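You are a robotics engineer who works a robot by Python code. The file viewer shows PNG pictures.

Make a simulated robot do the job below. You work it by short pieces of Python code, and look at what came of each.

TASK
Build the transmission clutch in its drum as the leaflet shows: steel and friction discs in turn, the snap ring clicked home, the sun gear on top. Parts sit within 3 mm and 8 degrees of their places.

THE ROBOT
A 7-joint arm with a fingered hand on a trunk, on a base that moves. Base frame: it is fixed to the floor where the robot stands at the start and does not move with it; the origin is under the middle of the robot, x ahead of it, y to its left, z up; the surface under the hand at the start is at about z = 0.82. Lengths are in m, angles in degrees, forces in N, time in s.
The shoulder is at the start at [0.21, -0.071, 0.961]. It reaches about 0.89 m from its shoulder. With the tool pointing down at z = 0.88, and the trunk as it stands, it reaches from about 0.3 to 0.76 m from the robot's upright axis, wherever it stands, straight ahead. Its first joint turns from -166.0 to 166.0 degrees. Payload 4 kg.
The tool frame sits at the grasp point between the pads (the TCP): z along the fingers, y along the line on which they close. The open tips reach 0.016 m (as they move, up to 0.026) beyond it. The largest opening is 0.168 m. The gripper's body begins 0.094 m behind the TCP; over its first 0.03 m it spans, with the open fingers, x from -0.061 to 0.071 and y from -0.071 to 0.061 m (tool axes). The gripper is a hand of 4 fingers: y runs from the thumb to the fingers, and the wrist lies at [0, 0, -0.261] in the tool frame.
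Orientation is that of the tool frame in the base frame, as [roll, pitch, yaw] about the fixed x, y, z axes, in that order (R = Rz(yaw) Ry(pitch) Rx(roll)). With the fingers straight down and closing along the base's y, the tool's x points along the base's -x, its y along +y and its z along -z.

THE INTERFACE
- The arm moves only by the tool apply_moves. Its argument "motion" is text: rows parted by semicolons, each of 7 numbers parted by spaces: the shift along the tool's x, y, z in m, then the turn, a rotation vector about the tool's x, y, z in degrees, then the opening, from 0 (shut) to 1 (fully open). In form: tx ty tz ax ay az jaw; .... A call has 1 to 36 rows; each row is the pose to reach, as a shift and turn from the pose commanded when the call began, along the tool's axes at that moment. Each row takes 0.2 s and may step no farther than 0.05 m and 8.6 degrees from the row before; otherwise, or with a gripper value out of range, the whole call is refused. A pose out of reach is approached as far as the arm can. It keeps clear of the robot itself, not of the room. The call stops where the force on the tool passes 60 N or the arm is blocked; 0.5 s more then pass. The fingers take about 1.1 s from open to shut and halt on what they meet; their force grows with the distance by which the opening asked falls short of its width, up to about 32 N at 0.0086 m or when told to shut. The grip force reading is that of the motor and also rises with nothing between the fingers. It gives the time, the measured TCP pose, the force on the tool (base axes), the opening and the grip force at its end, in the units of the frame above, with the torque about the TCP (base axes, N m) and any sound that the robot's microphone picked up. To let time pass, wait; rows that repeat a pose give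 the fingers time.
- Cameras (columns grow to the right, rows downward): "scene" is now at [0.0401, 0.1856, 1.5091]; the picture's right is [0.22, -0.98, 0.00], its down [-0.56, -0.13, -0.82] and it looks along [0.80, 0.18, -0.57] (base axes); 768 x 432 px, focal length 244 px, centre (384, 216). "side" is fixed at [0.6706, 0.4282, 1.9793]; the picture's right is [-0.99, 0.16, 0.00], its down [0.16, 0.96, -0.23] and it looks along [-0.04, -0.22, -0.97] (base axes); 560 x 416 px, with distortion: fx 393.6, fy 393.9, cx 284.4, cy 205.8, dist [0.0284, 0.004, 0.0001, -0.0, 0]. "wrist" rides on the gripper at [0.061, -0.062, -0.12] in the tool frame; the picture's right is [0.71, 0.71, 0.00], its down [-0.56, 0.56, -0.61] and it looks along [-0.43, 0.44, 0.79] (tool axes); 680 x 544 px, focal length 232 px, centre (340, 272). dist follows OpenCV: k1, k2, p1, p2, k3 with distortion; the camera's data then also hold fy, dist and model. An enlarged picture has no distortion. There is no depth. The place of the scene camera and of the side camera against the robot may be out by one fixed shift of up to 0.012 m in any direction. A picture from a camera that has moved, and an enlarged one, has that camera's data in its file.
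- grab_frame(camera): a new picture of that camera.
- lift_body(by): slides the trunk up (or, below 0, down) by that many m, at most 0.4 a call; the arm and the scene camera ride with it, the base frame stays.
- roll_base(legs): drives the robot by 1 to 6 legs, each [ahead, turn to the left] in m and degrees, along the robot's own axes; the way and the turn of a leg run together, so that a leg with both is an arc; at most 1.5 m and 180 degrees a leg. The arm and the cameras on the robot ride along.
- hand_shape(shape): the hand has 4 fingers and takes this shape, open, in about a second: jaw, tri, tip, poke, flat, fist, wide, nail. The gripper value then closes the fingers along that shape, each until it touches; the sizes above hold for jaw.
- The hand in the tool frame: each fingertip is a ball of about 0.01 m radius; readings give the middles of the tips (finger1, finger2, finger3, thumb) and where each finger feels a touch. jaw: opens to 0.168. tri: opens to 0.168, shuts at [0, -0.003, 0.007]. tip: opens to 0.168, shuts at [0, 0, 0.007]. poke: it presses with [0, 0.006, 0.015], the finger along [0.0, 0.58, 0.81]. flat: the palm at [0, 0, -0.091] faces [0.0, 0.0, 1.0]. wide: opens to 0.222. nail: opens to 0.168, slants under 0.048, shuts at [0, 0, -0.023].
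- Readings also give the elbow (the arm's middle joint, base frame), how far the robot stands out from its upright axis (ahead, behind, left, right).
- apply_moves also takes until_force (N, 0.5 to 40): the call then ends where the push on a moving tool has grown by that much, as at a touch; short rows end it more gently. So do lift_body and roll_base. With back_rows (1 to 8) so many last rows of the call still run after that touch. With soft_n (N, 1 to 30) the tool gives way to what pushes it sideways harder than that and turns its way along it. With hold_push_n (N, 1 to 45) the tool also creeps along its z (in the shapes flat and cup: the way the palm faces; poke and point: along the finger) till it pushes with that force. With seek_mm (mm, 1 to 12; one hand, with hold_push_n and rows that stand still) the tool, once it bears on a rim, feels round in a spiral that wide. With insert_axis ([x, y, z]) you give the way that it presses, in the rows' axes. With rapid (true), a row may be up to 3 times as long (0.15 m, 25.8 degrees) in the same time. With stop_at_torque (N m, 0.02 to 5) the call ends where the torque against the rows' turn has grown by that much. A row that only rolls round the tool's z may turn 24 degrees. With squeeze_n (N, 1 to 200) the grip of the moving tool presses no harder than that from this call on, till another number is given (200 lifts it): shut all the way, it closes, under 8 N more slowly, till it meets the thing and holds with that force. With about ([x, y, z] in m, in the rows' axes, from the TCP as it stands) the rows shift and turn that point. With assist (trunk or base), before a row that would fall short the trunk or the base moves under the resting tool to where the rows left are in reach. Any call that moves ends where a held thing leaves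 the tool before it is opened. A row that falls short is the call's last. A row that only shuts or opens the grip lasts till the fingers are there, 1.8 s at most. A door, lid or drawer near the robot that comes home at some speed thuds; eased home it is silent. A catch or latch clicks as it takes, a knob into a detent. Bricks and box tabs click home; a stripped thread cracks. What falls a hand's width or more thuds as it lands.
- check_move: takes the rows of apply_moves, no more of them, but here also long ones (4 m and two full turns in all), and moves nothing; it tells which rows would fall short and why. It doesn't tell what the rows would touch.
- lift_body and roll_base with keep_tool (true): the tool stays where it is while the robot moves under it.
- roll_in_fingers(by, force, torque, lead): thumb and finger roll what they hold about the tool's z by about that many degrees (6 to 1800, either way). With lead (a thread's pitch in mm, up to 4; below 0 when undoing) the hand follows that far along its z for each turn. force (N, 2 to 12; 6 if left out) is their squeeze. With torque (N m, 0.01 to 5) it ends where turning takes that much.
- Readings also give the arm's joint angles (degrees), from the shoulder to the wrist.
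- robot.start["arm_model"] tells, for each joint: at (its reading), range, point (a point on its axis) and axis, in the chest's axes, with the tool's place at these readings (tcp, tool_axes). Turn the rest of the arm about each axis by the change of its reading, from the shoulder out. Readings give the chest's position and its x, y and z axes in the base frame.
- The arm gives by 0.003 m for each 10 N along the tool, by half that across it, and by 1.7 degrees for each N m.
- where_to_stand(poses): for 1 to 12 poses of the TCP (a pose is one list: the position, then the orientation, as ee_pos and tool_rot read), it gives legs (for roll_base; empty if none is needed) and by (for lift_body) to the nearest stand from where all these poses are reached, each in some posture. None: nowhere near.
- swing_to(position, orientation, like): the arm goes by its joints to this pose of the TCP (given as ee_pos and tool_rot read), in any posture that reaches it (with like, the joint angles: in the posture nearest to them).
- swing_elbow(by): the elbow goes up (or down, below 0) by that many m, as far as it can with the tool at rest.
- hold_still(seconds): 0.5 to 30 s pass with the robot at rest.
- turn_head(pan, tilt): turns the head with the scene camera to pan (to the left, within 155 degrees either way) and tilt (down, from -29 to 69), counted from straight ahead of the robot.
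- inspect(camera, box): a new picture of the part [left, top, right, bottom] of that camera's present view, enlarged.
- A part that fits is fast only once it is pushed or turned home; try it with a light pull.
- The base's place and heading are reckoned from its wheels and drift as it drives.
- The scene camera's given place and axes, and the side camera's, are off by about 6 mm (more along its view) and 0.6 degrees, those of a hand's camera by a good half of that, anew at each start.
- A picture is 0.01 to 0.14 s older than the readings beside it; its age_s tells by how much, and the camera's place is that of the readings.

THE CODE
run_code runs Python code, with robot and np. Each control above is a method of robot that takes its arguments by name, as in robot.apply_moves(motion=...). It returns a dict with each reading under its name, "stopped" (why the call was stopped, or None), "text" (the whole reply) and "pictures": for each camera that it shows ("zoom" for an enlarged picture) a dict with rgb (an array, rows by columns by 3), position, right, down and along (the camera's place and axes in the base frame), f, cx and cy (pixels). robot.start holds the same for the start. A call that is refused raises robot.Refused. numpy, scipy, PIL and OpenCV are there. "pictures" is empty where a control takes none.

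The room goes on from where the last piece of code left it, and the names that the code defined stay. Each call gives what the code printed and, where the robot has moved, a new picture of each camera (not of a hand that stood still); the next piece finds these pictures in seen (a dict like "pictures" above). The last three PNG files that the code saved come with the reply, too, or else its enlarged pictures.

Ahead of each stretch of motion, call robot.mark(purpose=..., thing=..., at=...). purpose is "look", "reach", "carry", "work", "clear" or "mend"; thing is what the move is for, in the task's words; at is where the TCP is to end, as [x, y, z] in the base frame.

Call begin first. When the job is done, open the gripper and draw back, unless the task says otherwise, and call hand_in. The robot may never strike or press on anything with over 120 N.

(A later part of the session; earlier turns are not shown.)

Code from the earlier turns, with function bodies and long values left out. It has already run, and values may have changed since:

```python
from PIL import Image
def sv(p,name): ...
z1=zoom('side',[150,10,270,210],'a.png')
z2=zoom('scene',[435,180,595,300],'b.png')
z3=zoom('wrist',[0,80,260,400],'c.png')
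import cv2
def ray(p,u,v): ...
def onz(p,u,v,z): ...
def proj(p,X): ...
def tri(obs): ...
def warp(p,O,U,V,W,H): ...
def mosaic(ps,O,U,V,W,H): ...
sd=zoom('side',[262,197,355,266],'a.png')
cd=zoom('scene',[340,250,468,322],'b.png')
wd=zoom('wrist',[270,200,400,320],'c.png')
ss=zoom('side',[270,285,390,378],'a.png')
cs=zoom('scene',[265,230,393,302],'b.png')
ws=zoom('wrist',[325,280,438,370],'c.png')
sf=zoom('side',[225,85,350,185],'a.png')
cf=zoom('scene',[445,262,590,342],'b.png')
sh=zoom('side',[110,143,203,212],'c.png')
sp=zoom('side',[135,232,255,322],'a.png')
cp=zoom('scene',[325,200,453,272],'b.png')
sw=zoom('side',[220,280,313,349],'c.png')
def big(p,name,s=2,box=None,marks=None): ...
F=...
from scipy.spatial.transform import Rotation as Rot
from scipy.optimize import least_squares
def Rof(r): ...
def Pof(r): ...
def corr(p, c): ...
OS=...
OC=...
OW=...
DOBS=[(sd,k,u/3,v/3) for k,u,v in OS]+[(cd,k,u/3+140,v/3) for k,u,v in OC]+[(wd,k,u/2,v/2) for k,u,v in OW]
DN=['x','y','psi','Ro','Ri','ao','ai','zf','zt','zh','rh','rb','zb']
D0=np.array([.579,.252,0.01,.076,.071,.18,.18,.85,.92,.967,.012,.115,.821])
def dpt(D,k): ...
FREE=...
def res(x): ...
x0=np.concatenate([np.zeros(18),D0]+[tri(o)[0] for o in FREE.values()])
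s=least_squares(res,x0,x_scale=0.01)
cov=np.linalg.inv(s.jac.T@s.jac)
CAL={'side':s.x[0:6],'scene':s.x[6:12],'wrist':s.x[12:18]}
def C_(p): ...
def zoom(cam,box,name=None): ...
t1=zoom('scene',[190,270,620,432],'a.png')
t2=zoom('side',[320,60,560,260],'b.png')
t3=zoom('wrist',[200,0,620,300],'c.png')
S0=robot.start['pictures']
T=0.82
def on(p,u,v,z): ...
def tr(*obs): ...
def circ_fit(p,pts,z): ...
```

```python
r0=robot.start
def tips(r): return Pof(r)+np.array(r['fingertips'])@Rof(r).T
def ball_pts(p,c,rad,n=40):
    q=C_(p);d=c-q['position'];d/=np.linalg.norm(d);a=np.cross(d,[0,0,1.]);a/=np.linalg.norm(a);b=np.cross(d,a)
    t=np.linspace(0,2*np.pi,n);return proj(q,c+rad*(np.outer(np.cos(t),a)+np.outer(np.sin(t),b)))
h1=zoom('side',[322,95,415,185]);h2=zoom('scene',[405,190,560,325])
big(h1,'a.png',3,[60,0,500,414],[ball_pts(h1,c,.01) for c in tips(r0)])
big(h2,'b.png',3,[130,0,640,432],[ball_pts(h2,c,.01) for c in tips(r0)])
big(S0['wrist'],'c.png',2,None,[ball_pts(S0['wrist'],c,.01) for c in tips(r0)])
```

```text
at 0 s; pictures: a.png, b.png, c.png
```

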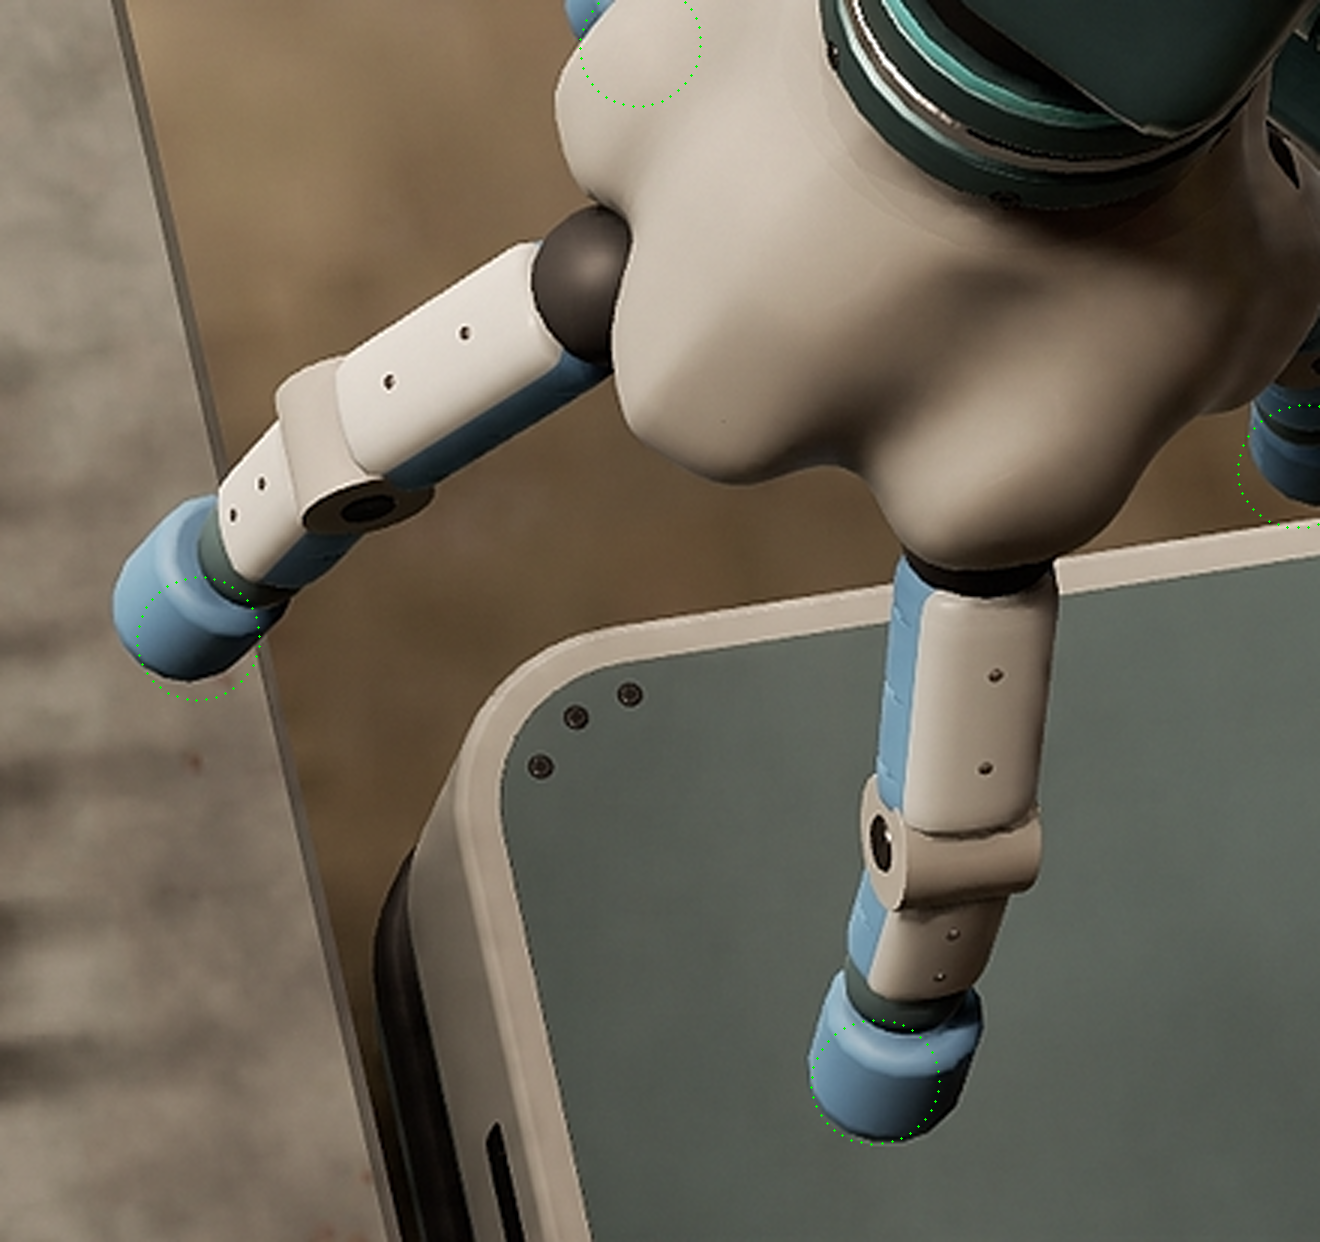

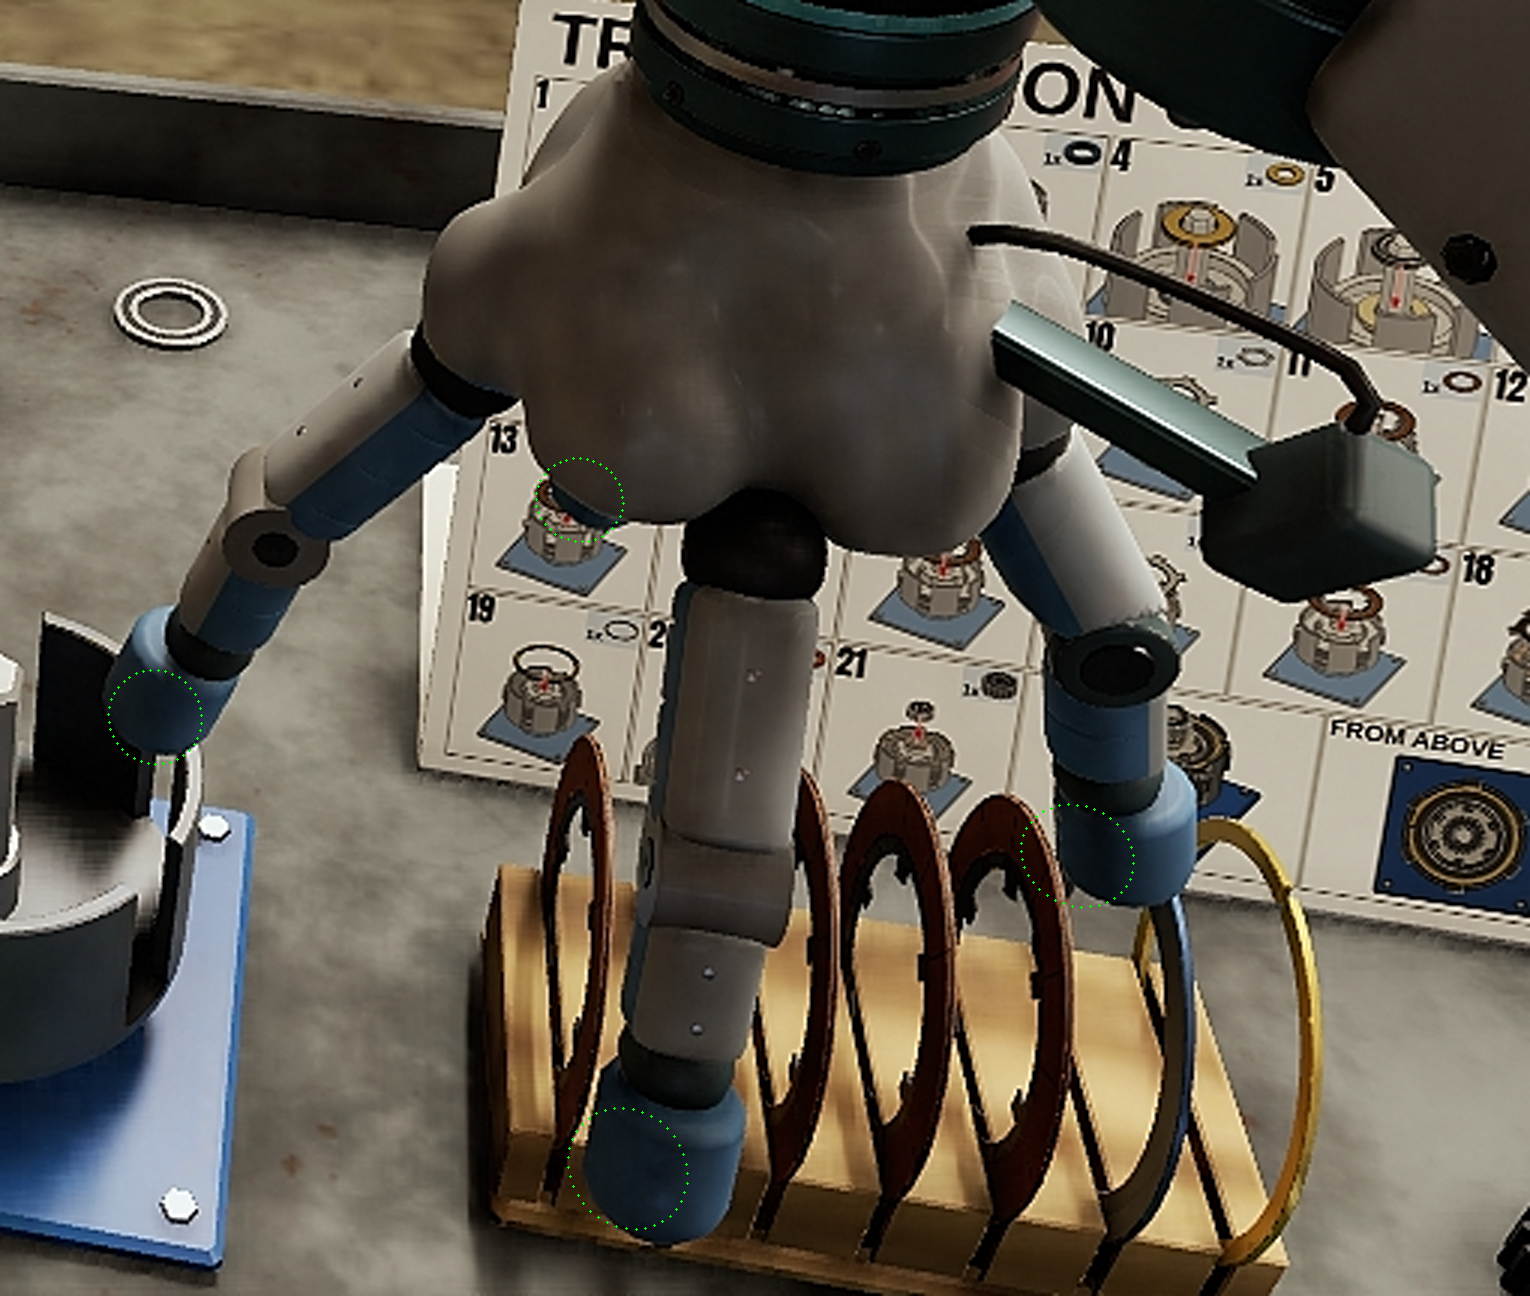

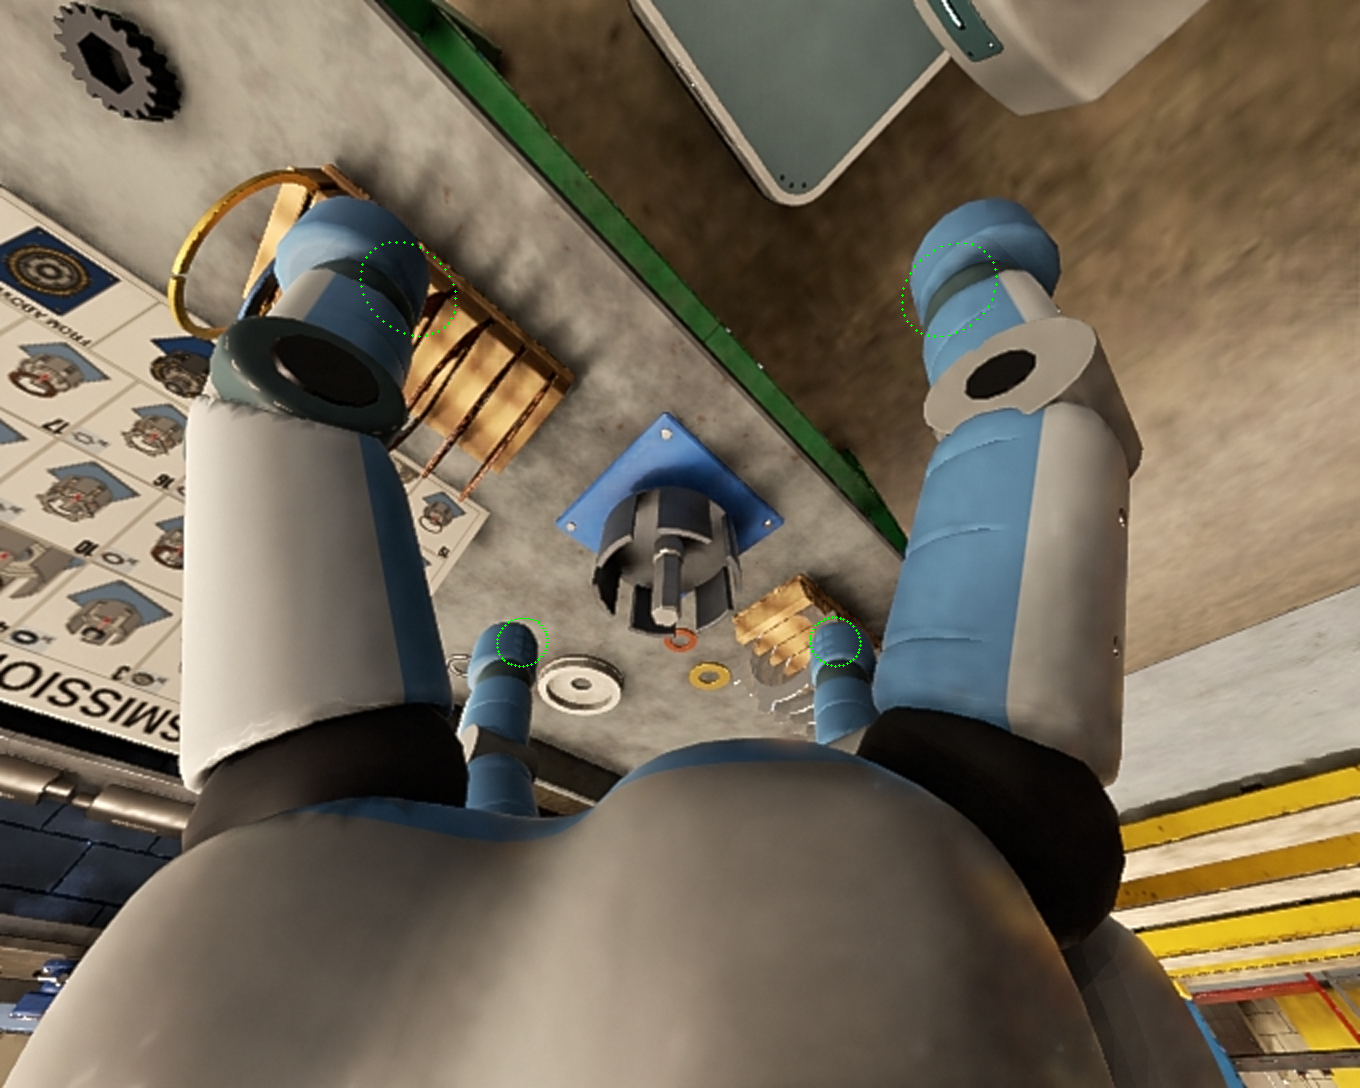

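```python
from scipy.ndimage import map_coordinates, gaussian_filter
def circle(c,r,n=60,R=None,a0=0,a1=360):
    t=np.radians(np.linspace(a0,a1,n,endpoint=(a1-a0)<360));P=np.c_[r*np.cos(t),r*np.sin(t),0*t]
    return np.asarray(c)+(P if R is None else P@R.T)
def seg(a,b,n=6):
    t=np.linspace(.12,.88,n)[:,None];return np.asarray(a)*(1-t)+np.asarray(b)*t
def _sm(p):
    if '_s' not in p: p['_s']=[gaussian_filter(np.asarray(p['rgb'])[...,i].astype(float),0.7) for i in range(3)]
    return p['_s']
def search(p,q,nrm,w):
    s=np.arange(-w-1,w+1.01,.25);P=q[:,None,:]+s[None,:,None]*nrm[:,None,:]
    v=np.stack([map_coordinates(c,[P[...,1]-.5,P[...,0]-.5],order=1,mode='nearest') for c in _sm(p)],-1)
    g=np.linalg.norm(v[:,4:]-v[:,:-4],axis=-1);s=s[2:-2]
    gi=g*np.exp(-.5*(s/(1.2*w))**2)
    i=gi.argmax(1);ok=(i>1)&(i<len(s)-2);gm=g[np.arange(len(i)),i]
    h,wd_=p['rgb'].shape[:2];ok&=(q[:,0]>3)&(q[:,0]<wd_-3)&(q[:,1]>3)&(q[:,1]<h-3)&(gm>8)
    return s[i],ok
def efit(model,x0,pics,ws=(6,3,2),prior=None,camf=None,verbose=True):
    # model(x,k)-> list of 3D polylines for picture k
    x=np.array(x0,float)
    if camf is None: camf=lambda x,k:C_(pics[k])
    for w in ws:
        M=[]
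        for k,p in enumerate(pics):
            cam=camf(x,k);Q=[proj(cam,c) for c in model(x,k)]
            Tn=np.concatenate([np.gradient(q,axis=0) for q in Q]);q=np.concatenate(Q)
            Tn/=np.linalg.norm(Tn,axis=1)[:,None]+1e-12;n=np.c_[-Tn[:,1],Tn[:,0]]
            o,ok=search(p,q,n,w)
            if 'mask' in p:
                h,wd_=p['mask'].shape;ok&=p['mask'][np.clip(q[:,1].astype(int),0,h-1),np.clip(q[:,0].astype(int),0,wd_-1)]
            M.append((q+o[:,None]*n,n,ok))
        def f(x):
            r=[(((proj(camf(x,k),np.concatenate(model(x,k)))-t)*n).sum(1))[ok] for k,(t,n,ok) in enumerate(M)]
            r=np.concatenate(r);c=max(w/4,.6)
            r=np.sign(r)*c*np.sqrt(np.log1p((r/c)**2))
            return r if prior is None else np.r_[r,prior(x)]
        s=least_squares(f,x,x_scale=0.001,diff_step=None);x=s.x
    if verbose: print('n',[int(m[2].sum()) for m in M],'med',np.median(abs(s.fun)).round(2))
    return x
def over(p,curves,name,s=2,box=None,cam=None):
    cam=cam or C_(p);Q=[proj(cam,c) for c in curves]
    if box=='auto':
        q=np.concatenate(Q);h,w=p['rgb'].shape[:2]
        box=[int(max(0,q[:,0].min()-25)),int(max(0,q[:,1].min()-25)),int(min(w,q[:,0].max()+25)),int(min(h,q[:,1].max()+25))]
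    big(p,name,s,box,Q)
def pm(x,k):
    cx,cy,zt,zf,ro,ri,rh=x
    if k==0: return [circle([cx,cy,zt],ro,40,a0=-60,a1=100),circle([cx,cy,zt],ri,40,a0=-100,a1=80),circle([cx,cy,zf],rh,30)]
    return [circle([cx,cy,zt],ro),circle([cx,cy,zt],ri,30,a0=-80,a1=100),circle([cx,cy,zf],rh,30),circle([cx,cy,zf],ri,20,a0=-50,a1=70)]
PIS=efit(pm,[.9039,.3696,.8403,.828,.063,.0525,.0167],[sp,cp]);print(PIS)
over(cp,pm(PIS,1)+[circle([PIS[0],PIS[1],T],.066,30,a0=100,a1=280)],'a.png',5,'auto')
def thick(p,c,r,zt):
    return [circle([c[0],c[1],zt-d],r,12,a0=175,a1=215) for d in (0,.004,.008)]
for nm,c,r,z,pp in (('brg',(1.0003,.2181),.0277,.826,[sp,cp]),('or',(.7214,.4087),.0236,.8255,[sw,cp,ws]),('ye',(.749,.5013),.0319,.826,[sw,ws])):
    x=efit(lambda x,k:[circle(x[:3],x[3])],[c[0],c[1],z,r],pp,ws=(3,2));print(nm,x)
big(cp,'b.png',8,[80,250,300,380])
for u,v in [(0,192),(106,162),(22,318),(20,15),(75,2),(120,2),(500,55),(505,12)]: print((u,v),on(S0['side'],u,v,0.0))
print('red table',[on(S0['scene'],u,v,0) for u,v in [(655,195),(720,285),(768,300)]],[on(S0['scene'],u,v,0.85) for u,v in [(662,160),(768,215)]])
zz=zoom('scene',[540,110,768,330],'c.png')
```

```text
n [109, 140] med 0.23
[0.9032 0.3696 0.8431 0.8292 0.0631 0.0524 0.0166]
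n [60, 58] med 0.27
brg [1.001  0.2181 0.8247 0.0277]
n [60, 60, 52] med 0.3
or [0.7212 0.4089 0.8267 0.0237]
n [60, 60] med 0.34
ye [0.7492 0.5013 0.8275 0.0318]
(0, 192) [ 2.0527 -0.354   0.    ]
(106, 162) [ 1.4966 -0.43    0.    ]
(22, 318) [1.9451 0.3049 0.    ]
(20, 15) [ 1.9408 -1.4228  0.    ]
(75, 2) [ 1.6194 -1.46    0.    ]
(120, 2) [ 1.3571 -1.4167  0.    ]
(500, 55) [-0.7521 -0.7105  0.    ]
(505, 12) [-0.8624 -0.9804 -0.    ]
red table [array([ 3.342, -2.51 , -0.   ]), array([ 1.8176, -2.0601,  0.    ]), array([ 1.7259, -2.2764,  0.    ])] [array([ 2.0799, -1.3793,  0.85  ]), array([ 1.3731, -1.388 ,  0.85  ])]
at 0 s; pictures: a.png, b.png, c.png
```

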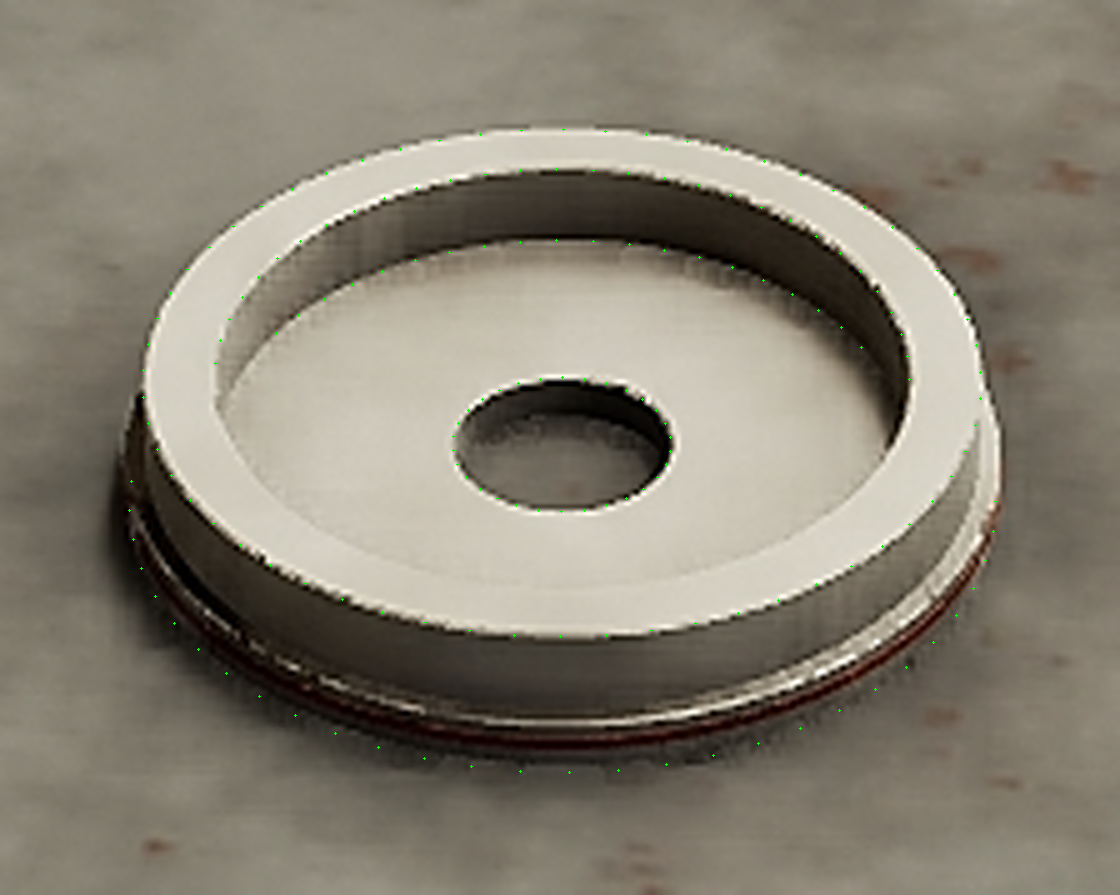

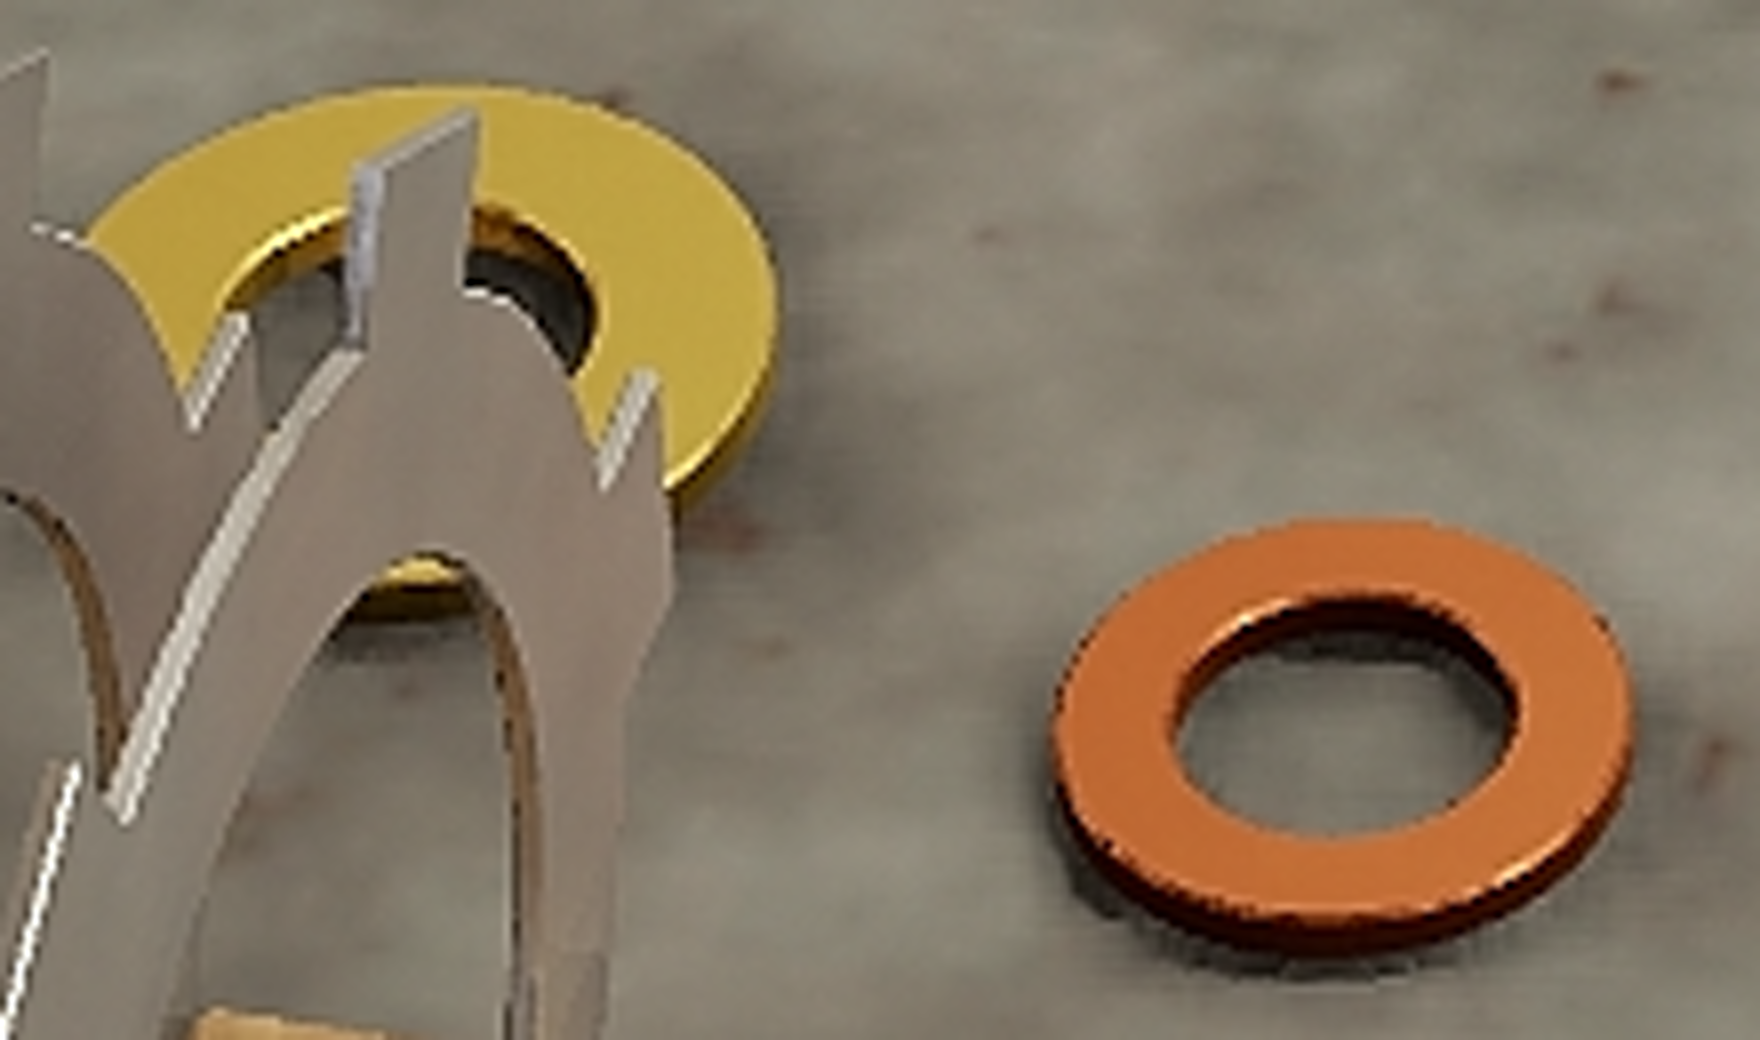

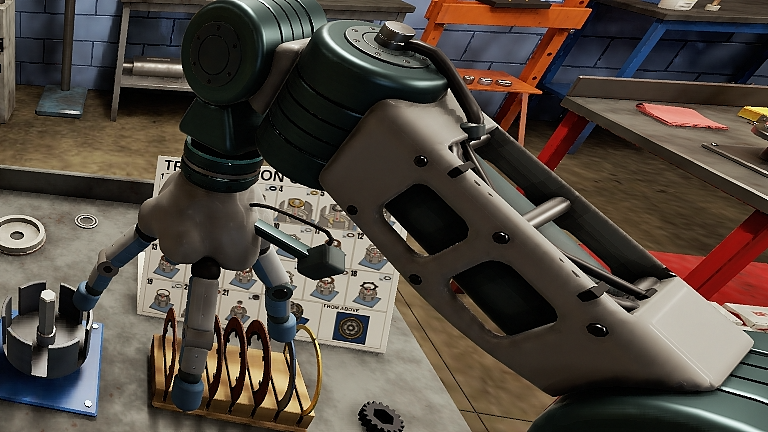

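```python
cs1=zoom('scene',[275,234,371,298]);ss1=zoom('side',[283,285,376,354]);ss2=zoom('side',[283,315,376,384])
sf1=zoom('side',[243,118,336,187]);sf2=zoom('side',[240,82,333,151])
big(cs1,'a.png',3,[130,0,640,432]);big(ss1,'b.png',3);big(sf1,'c.png',3)
```

```text
at 0 s; pictures: a.png, b.png, c.png
```

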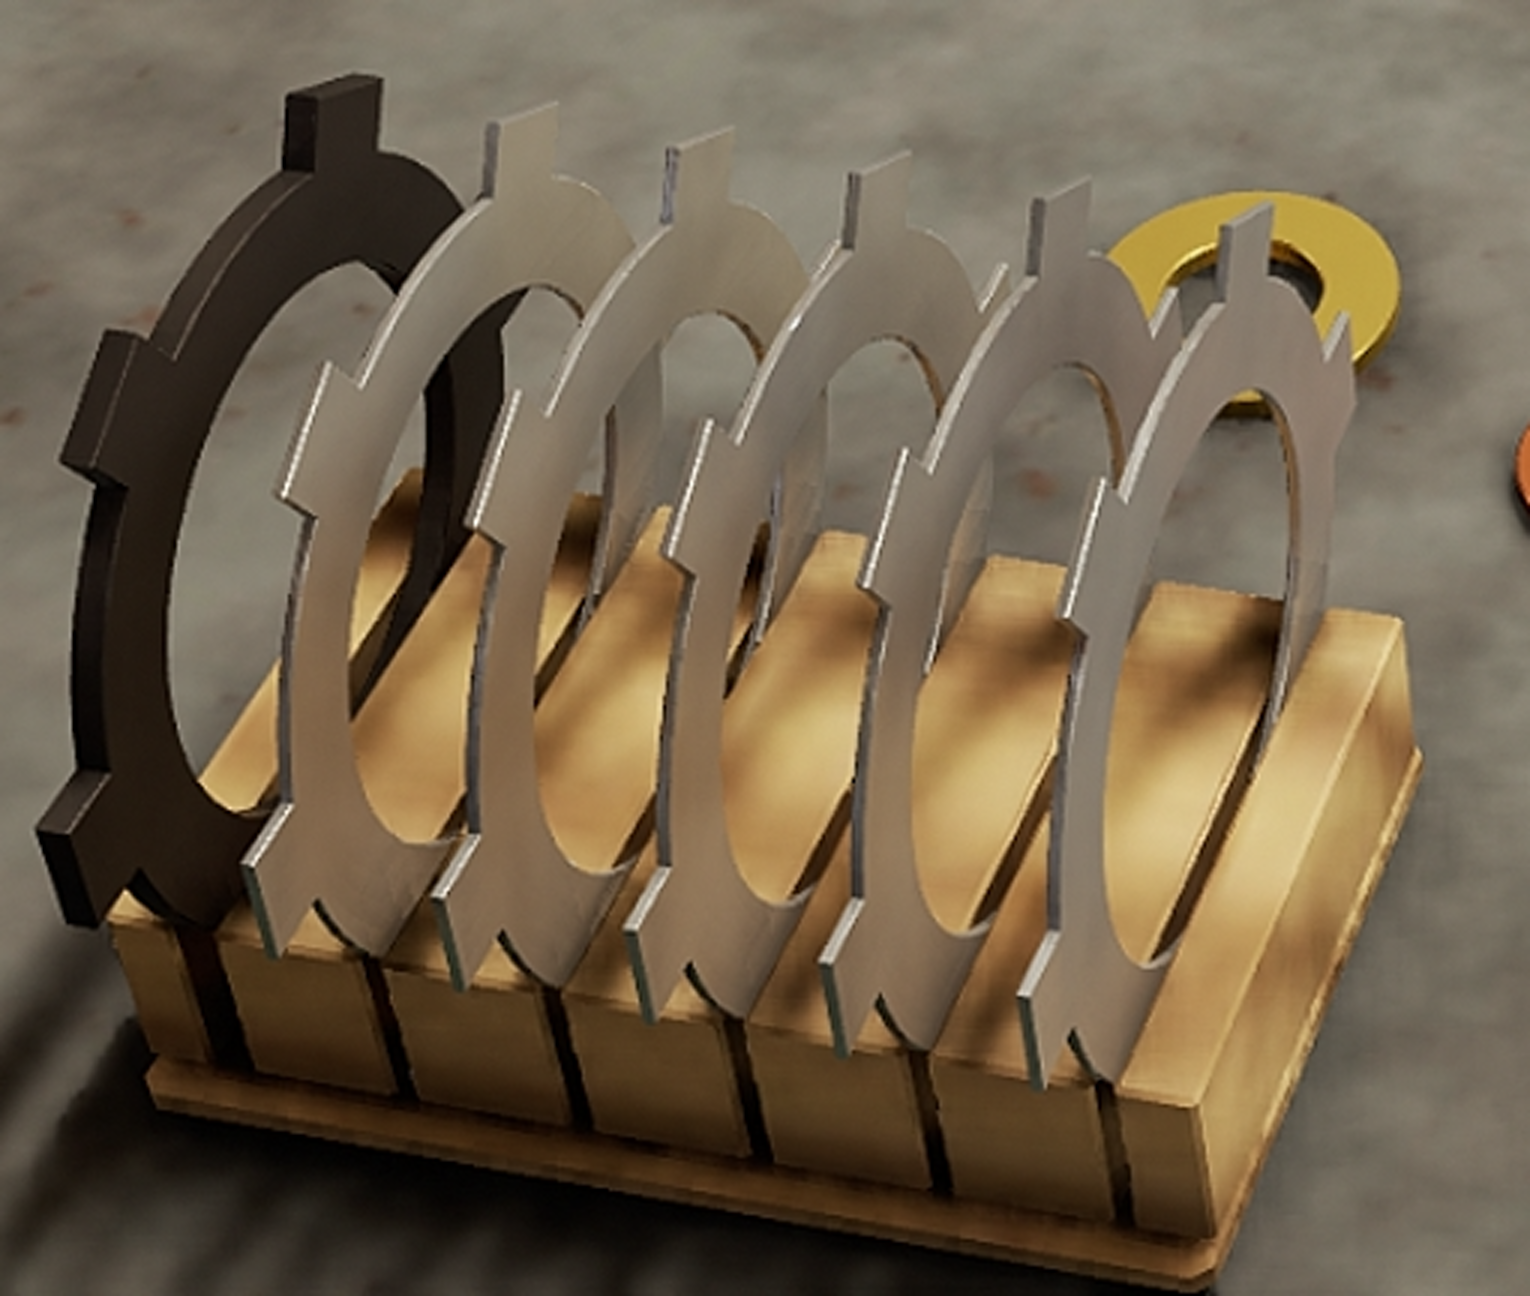

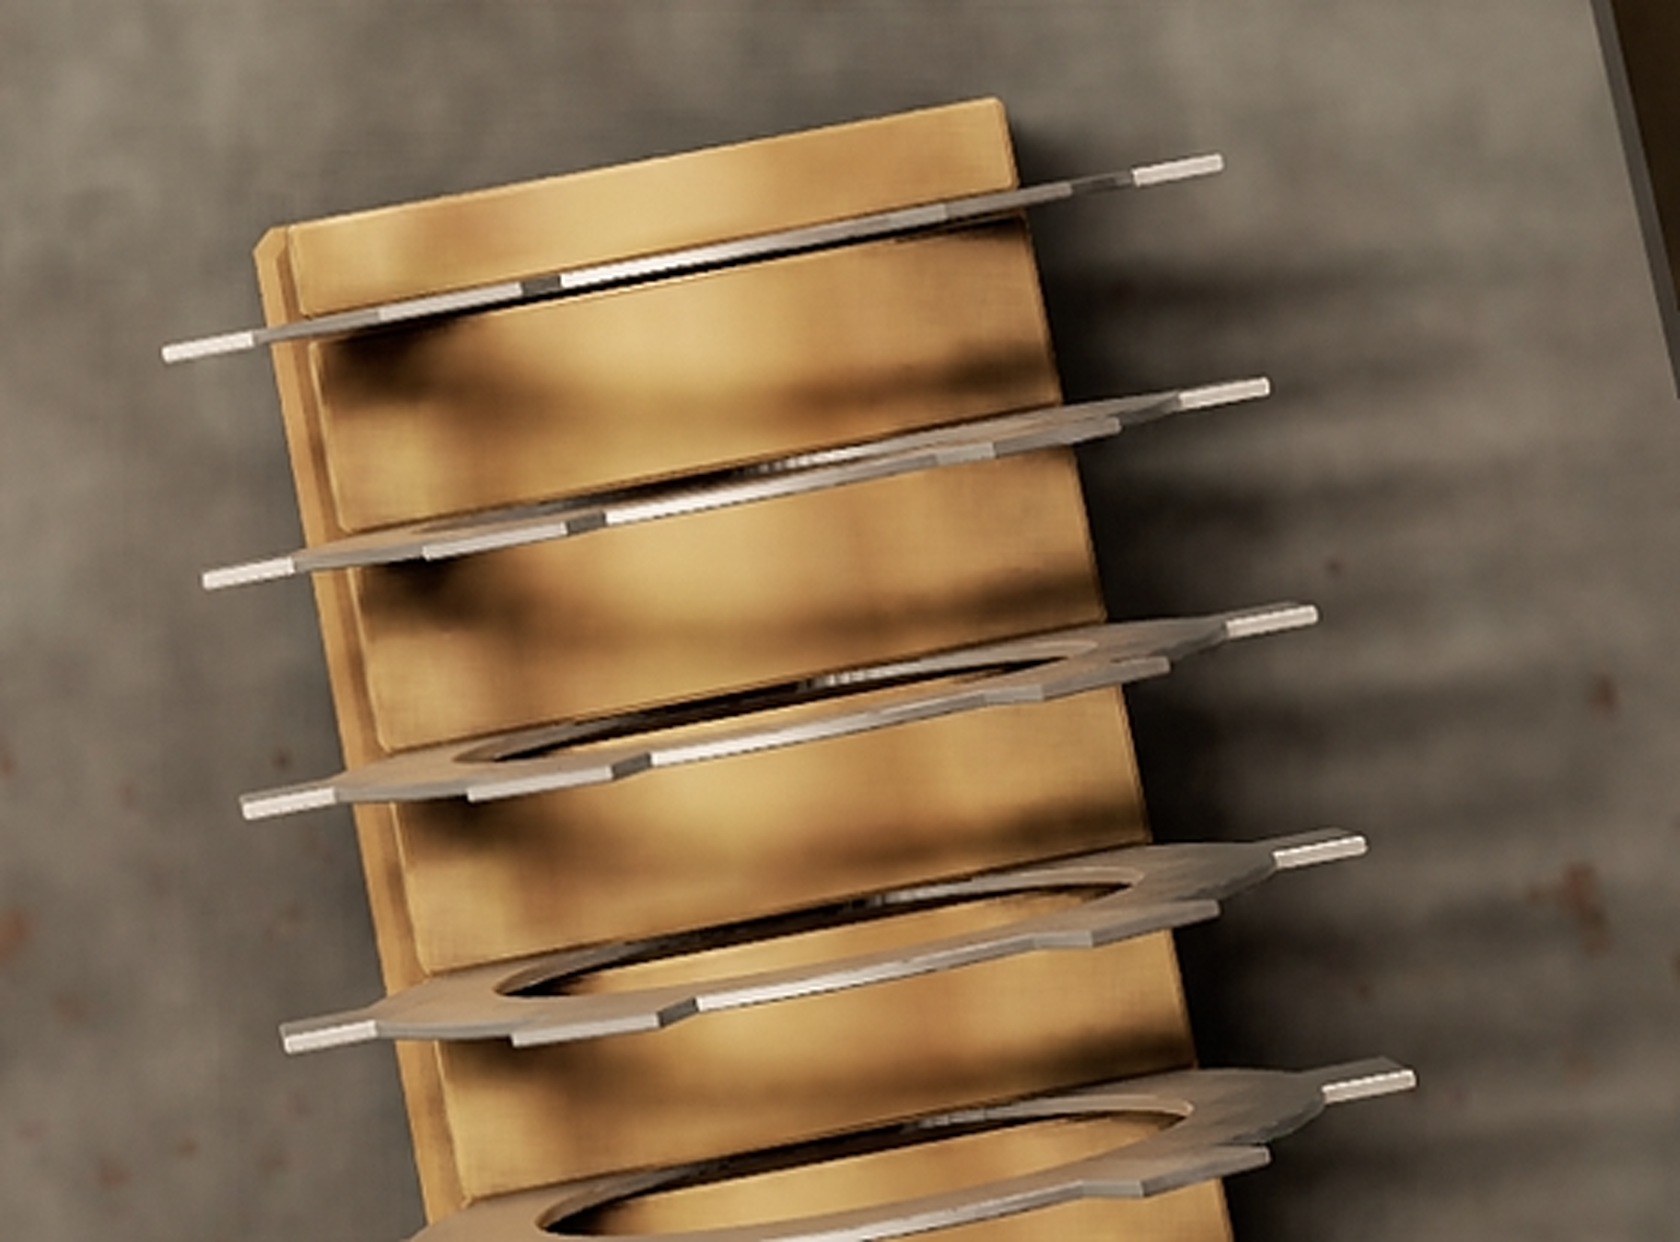

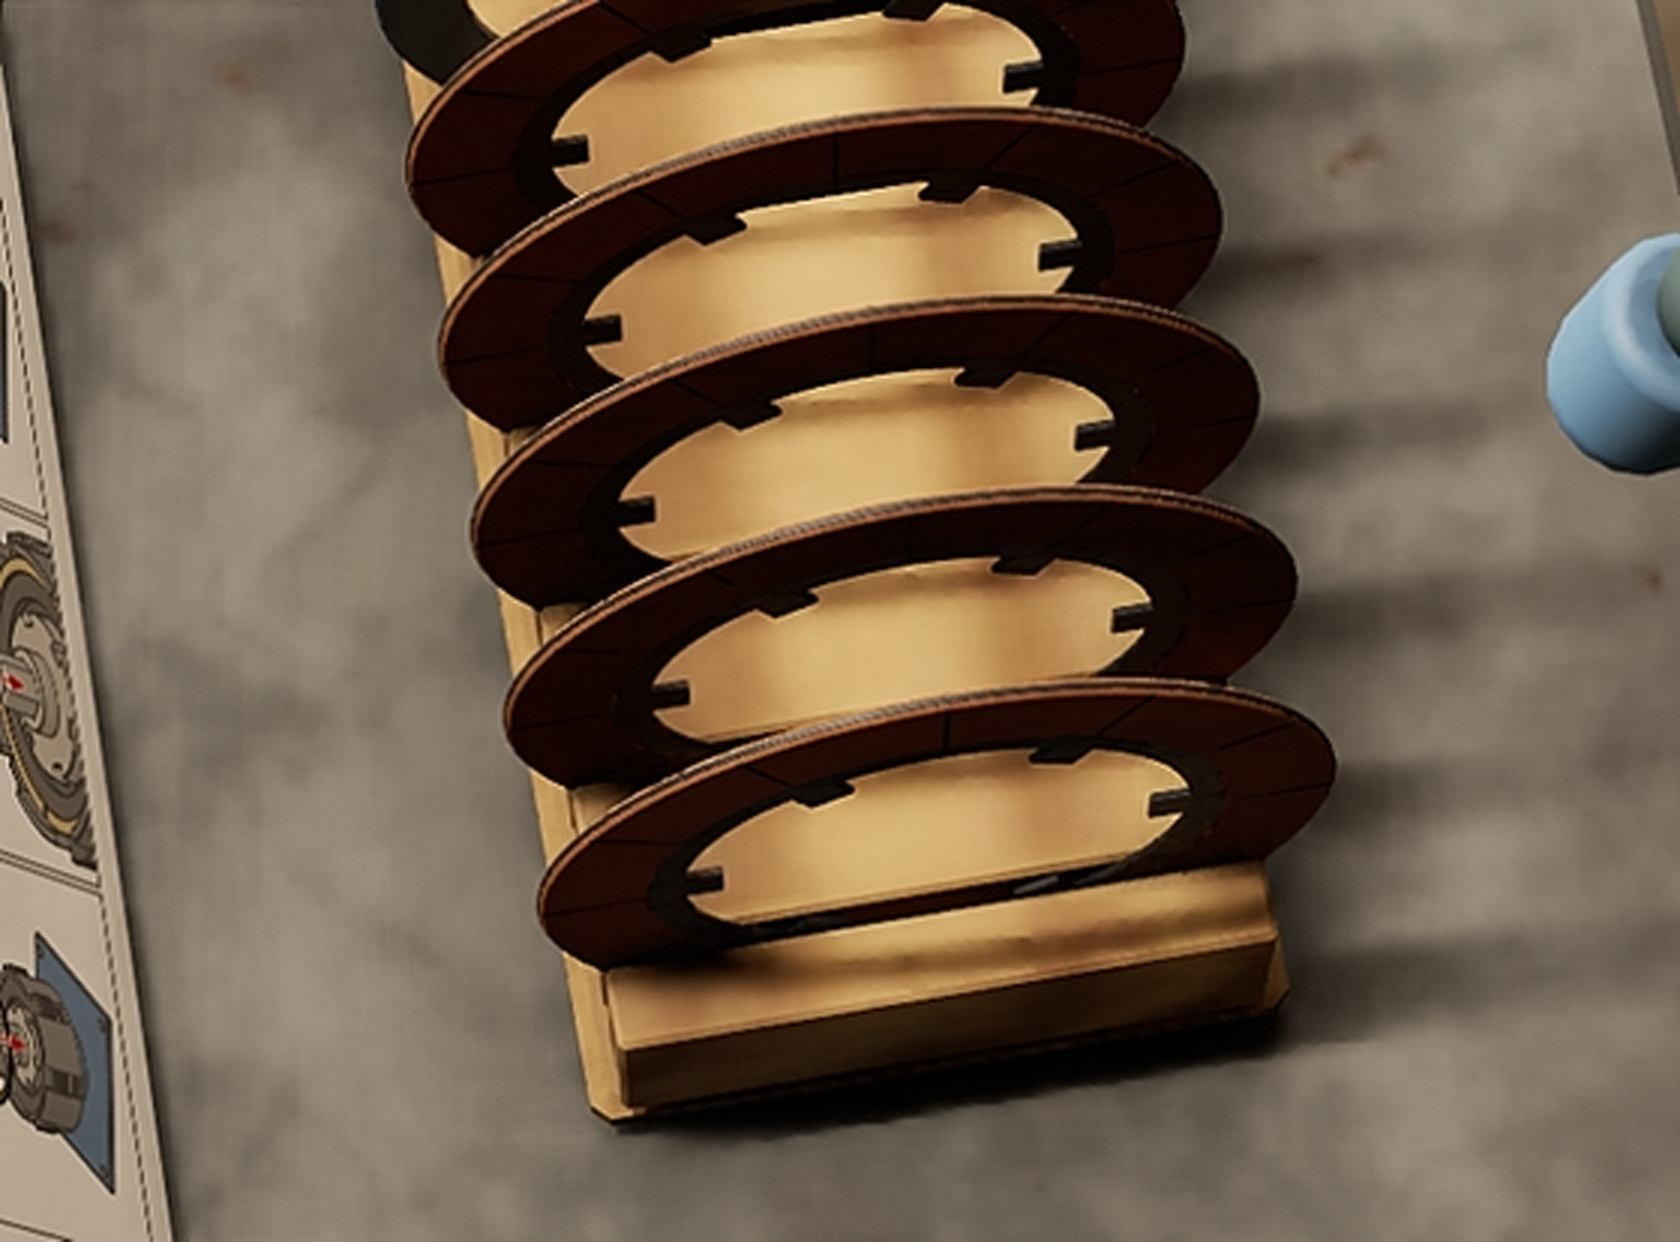

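```python
for a,b in [((1025,994),(1221,162)),((1053,932),(1135,177)),((1068,618),(1072,190)),((1103,481),(945,212)),((1228,225),(521,288)),((1270,205),(380,313)),((1345,314),(163,354))]:
    print(tr((cs1,a[0]/3+130,a[1]/3),(ss1,b[0]/3,b[1]/3)))
print('rack corner',tr((cs1,1197/3+130,1103/3),(ss1,998/3,98/3)),tr((cs1,1398/3+130,617/3),(ss1,292/3,228/3)))
for a,b in [((826,962),(1268,386)),((631,933),(1316,615)),((438,898),(1365,845)),((248,866),(1415,1080))]:
    print(tr((cs1,a[0]/3+130,a[1]/3),(ss1,b[0]/3,b[1]/3)))
cf1=zoom('scene',[450,268,546,332])
big(cf1,'a.png',3,[60,0,700,432]);big(sf2,'b.png',3)
```

```text
(array([0.4999, 0.4384, 0.9165]), [array([ 0.1, -0. ]), array([0.1, 0.1])])
(array([0.5125, 0.4386, 0.9161]), [array([ 0.6, -0.1]), array([0.3, 0.5])])
(array([0.5295, 0.4376, 0.9673]), [array([-1.2,  0.1]), array([-0.7, -1.1])])
(array([0.5486, 0.4378, 0.9776]), [array([-0.5,  0. ]), array([-0.3, -0.4])])
(array([0.6077, 0.4386, 0.9785]), [array([ 0.1, -0. ]), array([0.1, 0.1])])
(array([0.6267, 0.4391, 0.9666]), [array([ 0.4, -0. ]), array([0.2, 0.4])])
(array([0.6564, 0.4403, 0.9156]), [array([ 0.3, -0. ]), array([0.2, 0.3])])
rack corner (array([0.5234, 0.4243, 0.8666]), [array([ 0.4, -0.1]), array([0.3, 0.4])]) (array([0.6331, 0.4262, 0.8664]), [array([ 0.9, -0.1]), array([0.6, 0.9])])
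(array([0.4994, 0.4706, 0.9163]), [array([ 0.3, -0. ]), array([0.2, 0.2])])
(array([0.4989, 0.5029, 0.9154]), [array([-0.,  0.]), array([-0., -0.])])
(array([0.4985, 0.5349, 0.916 ]), [array([ 0.1, -0. ]), array([0.1, 0.1])])
(array([0.4981, 0.5672, 0.916 ]), [array([-0.1,  0. ]), array([-0.1, -0.1])])
at 0 s; pictures: a.png, b.png
```

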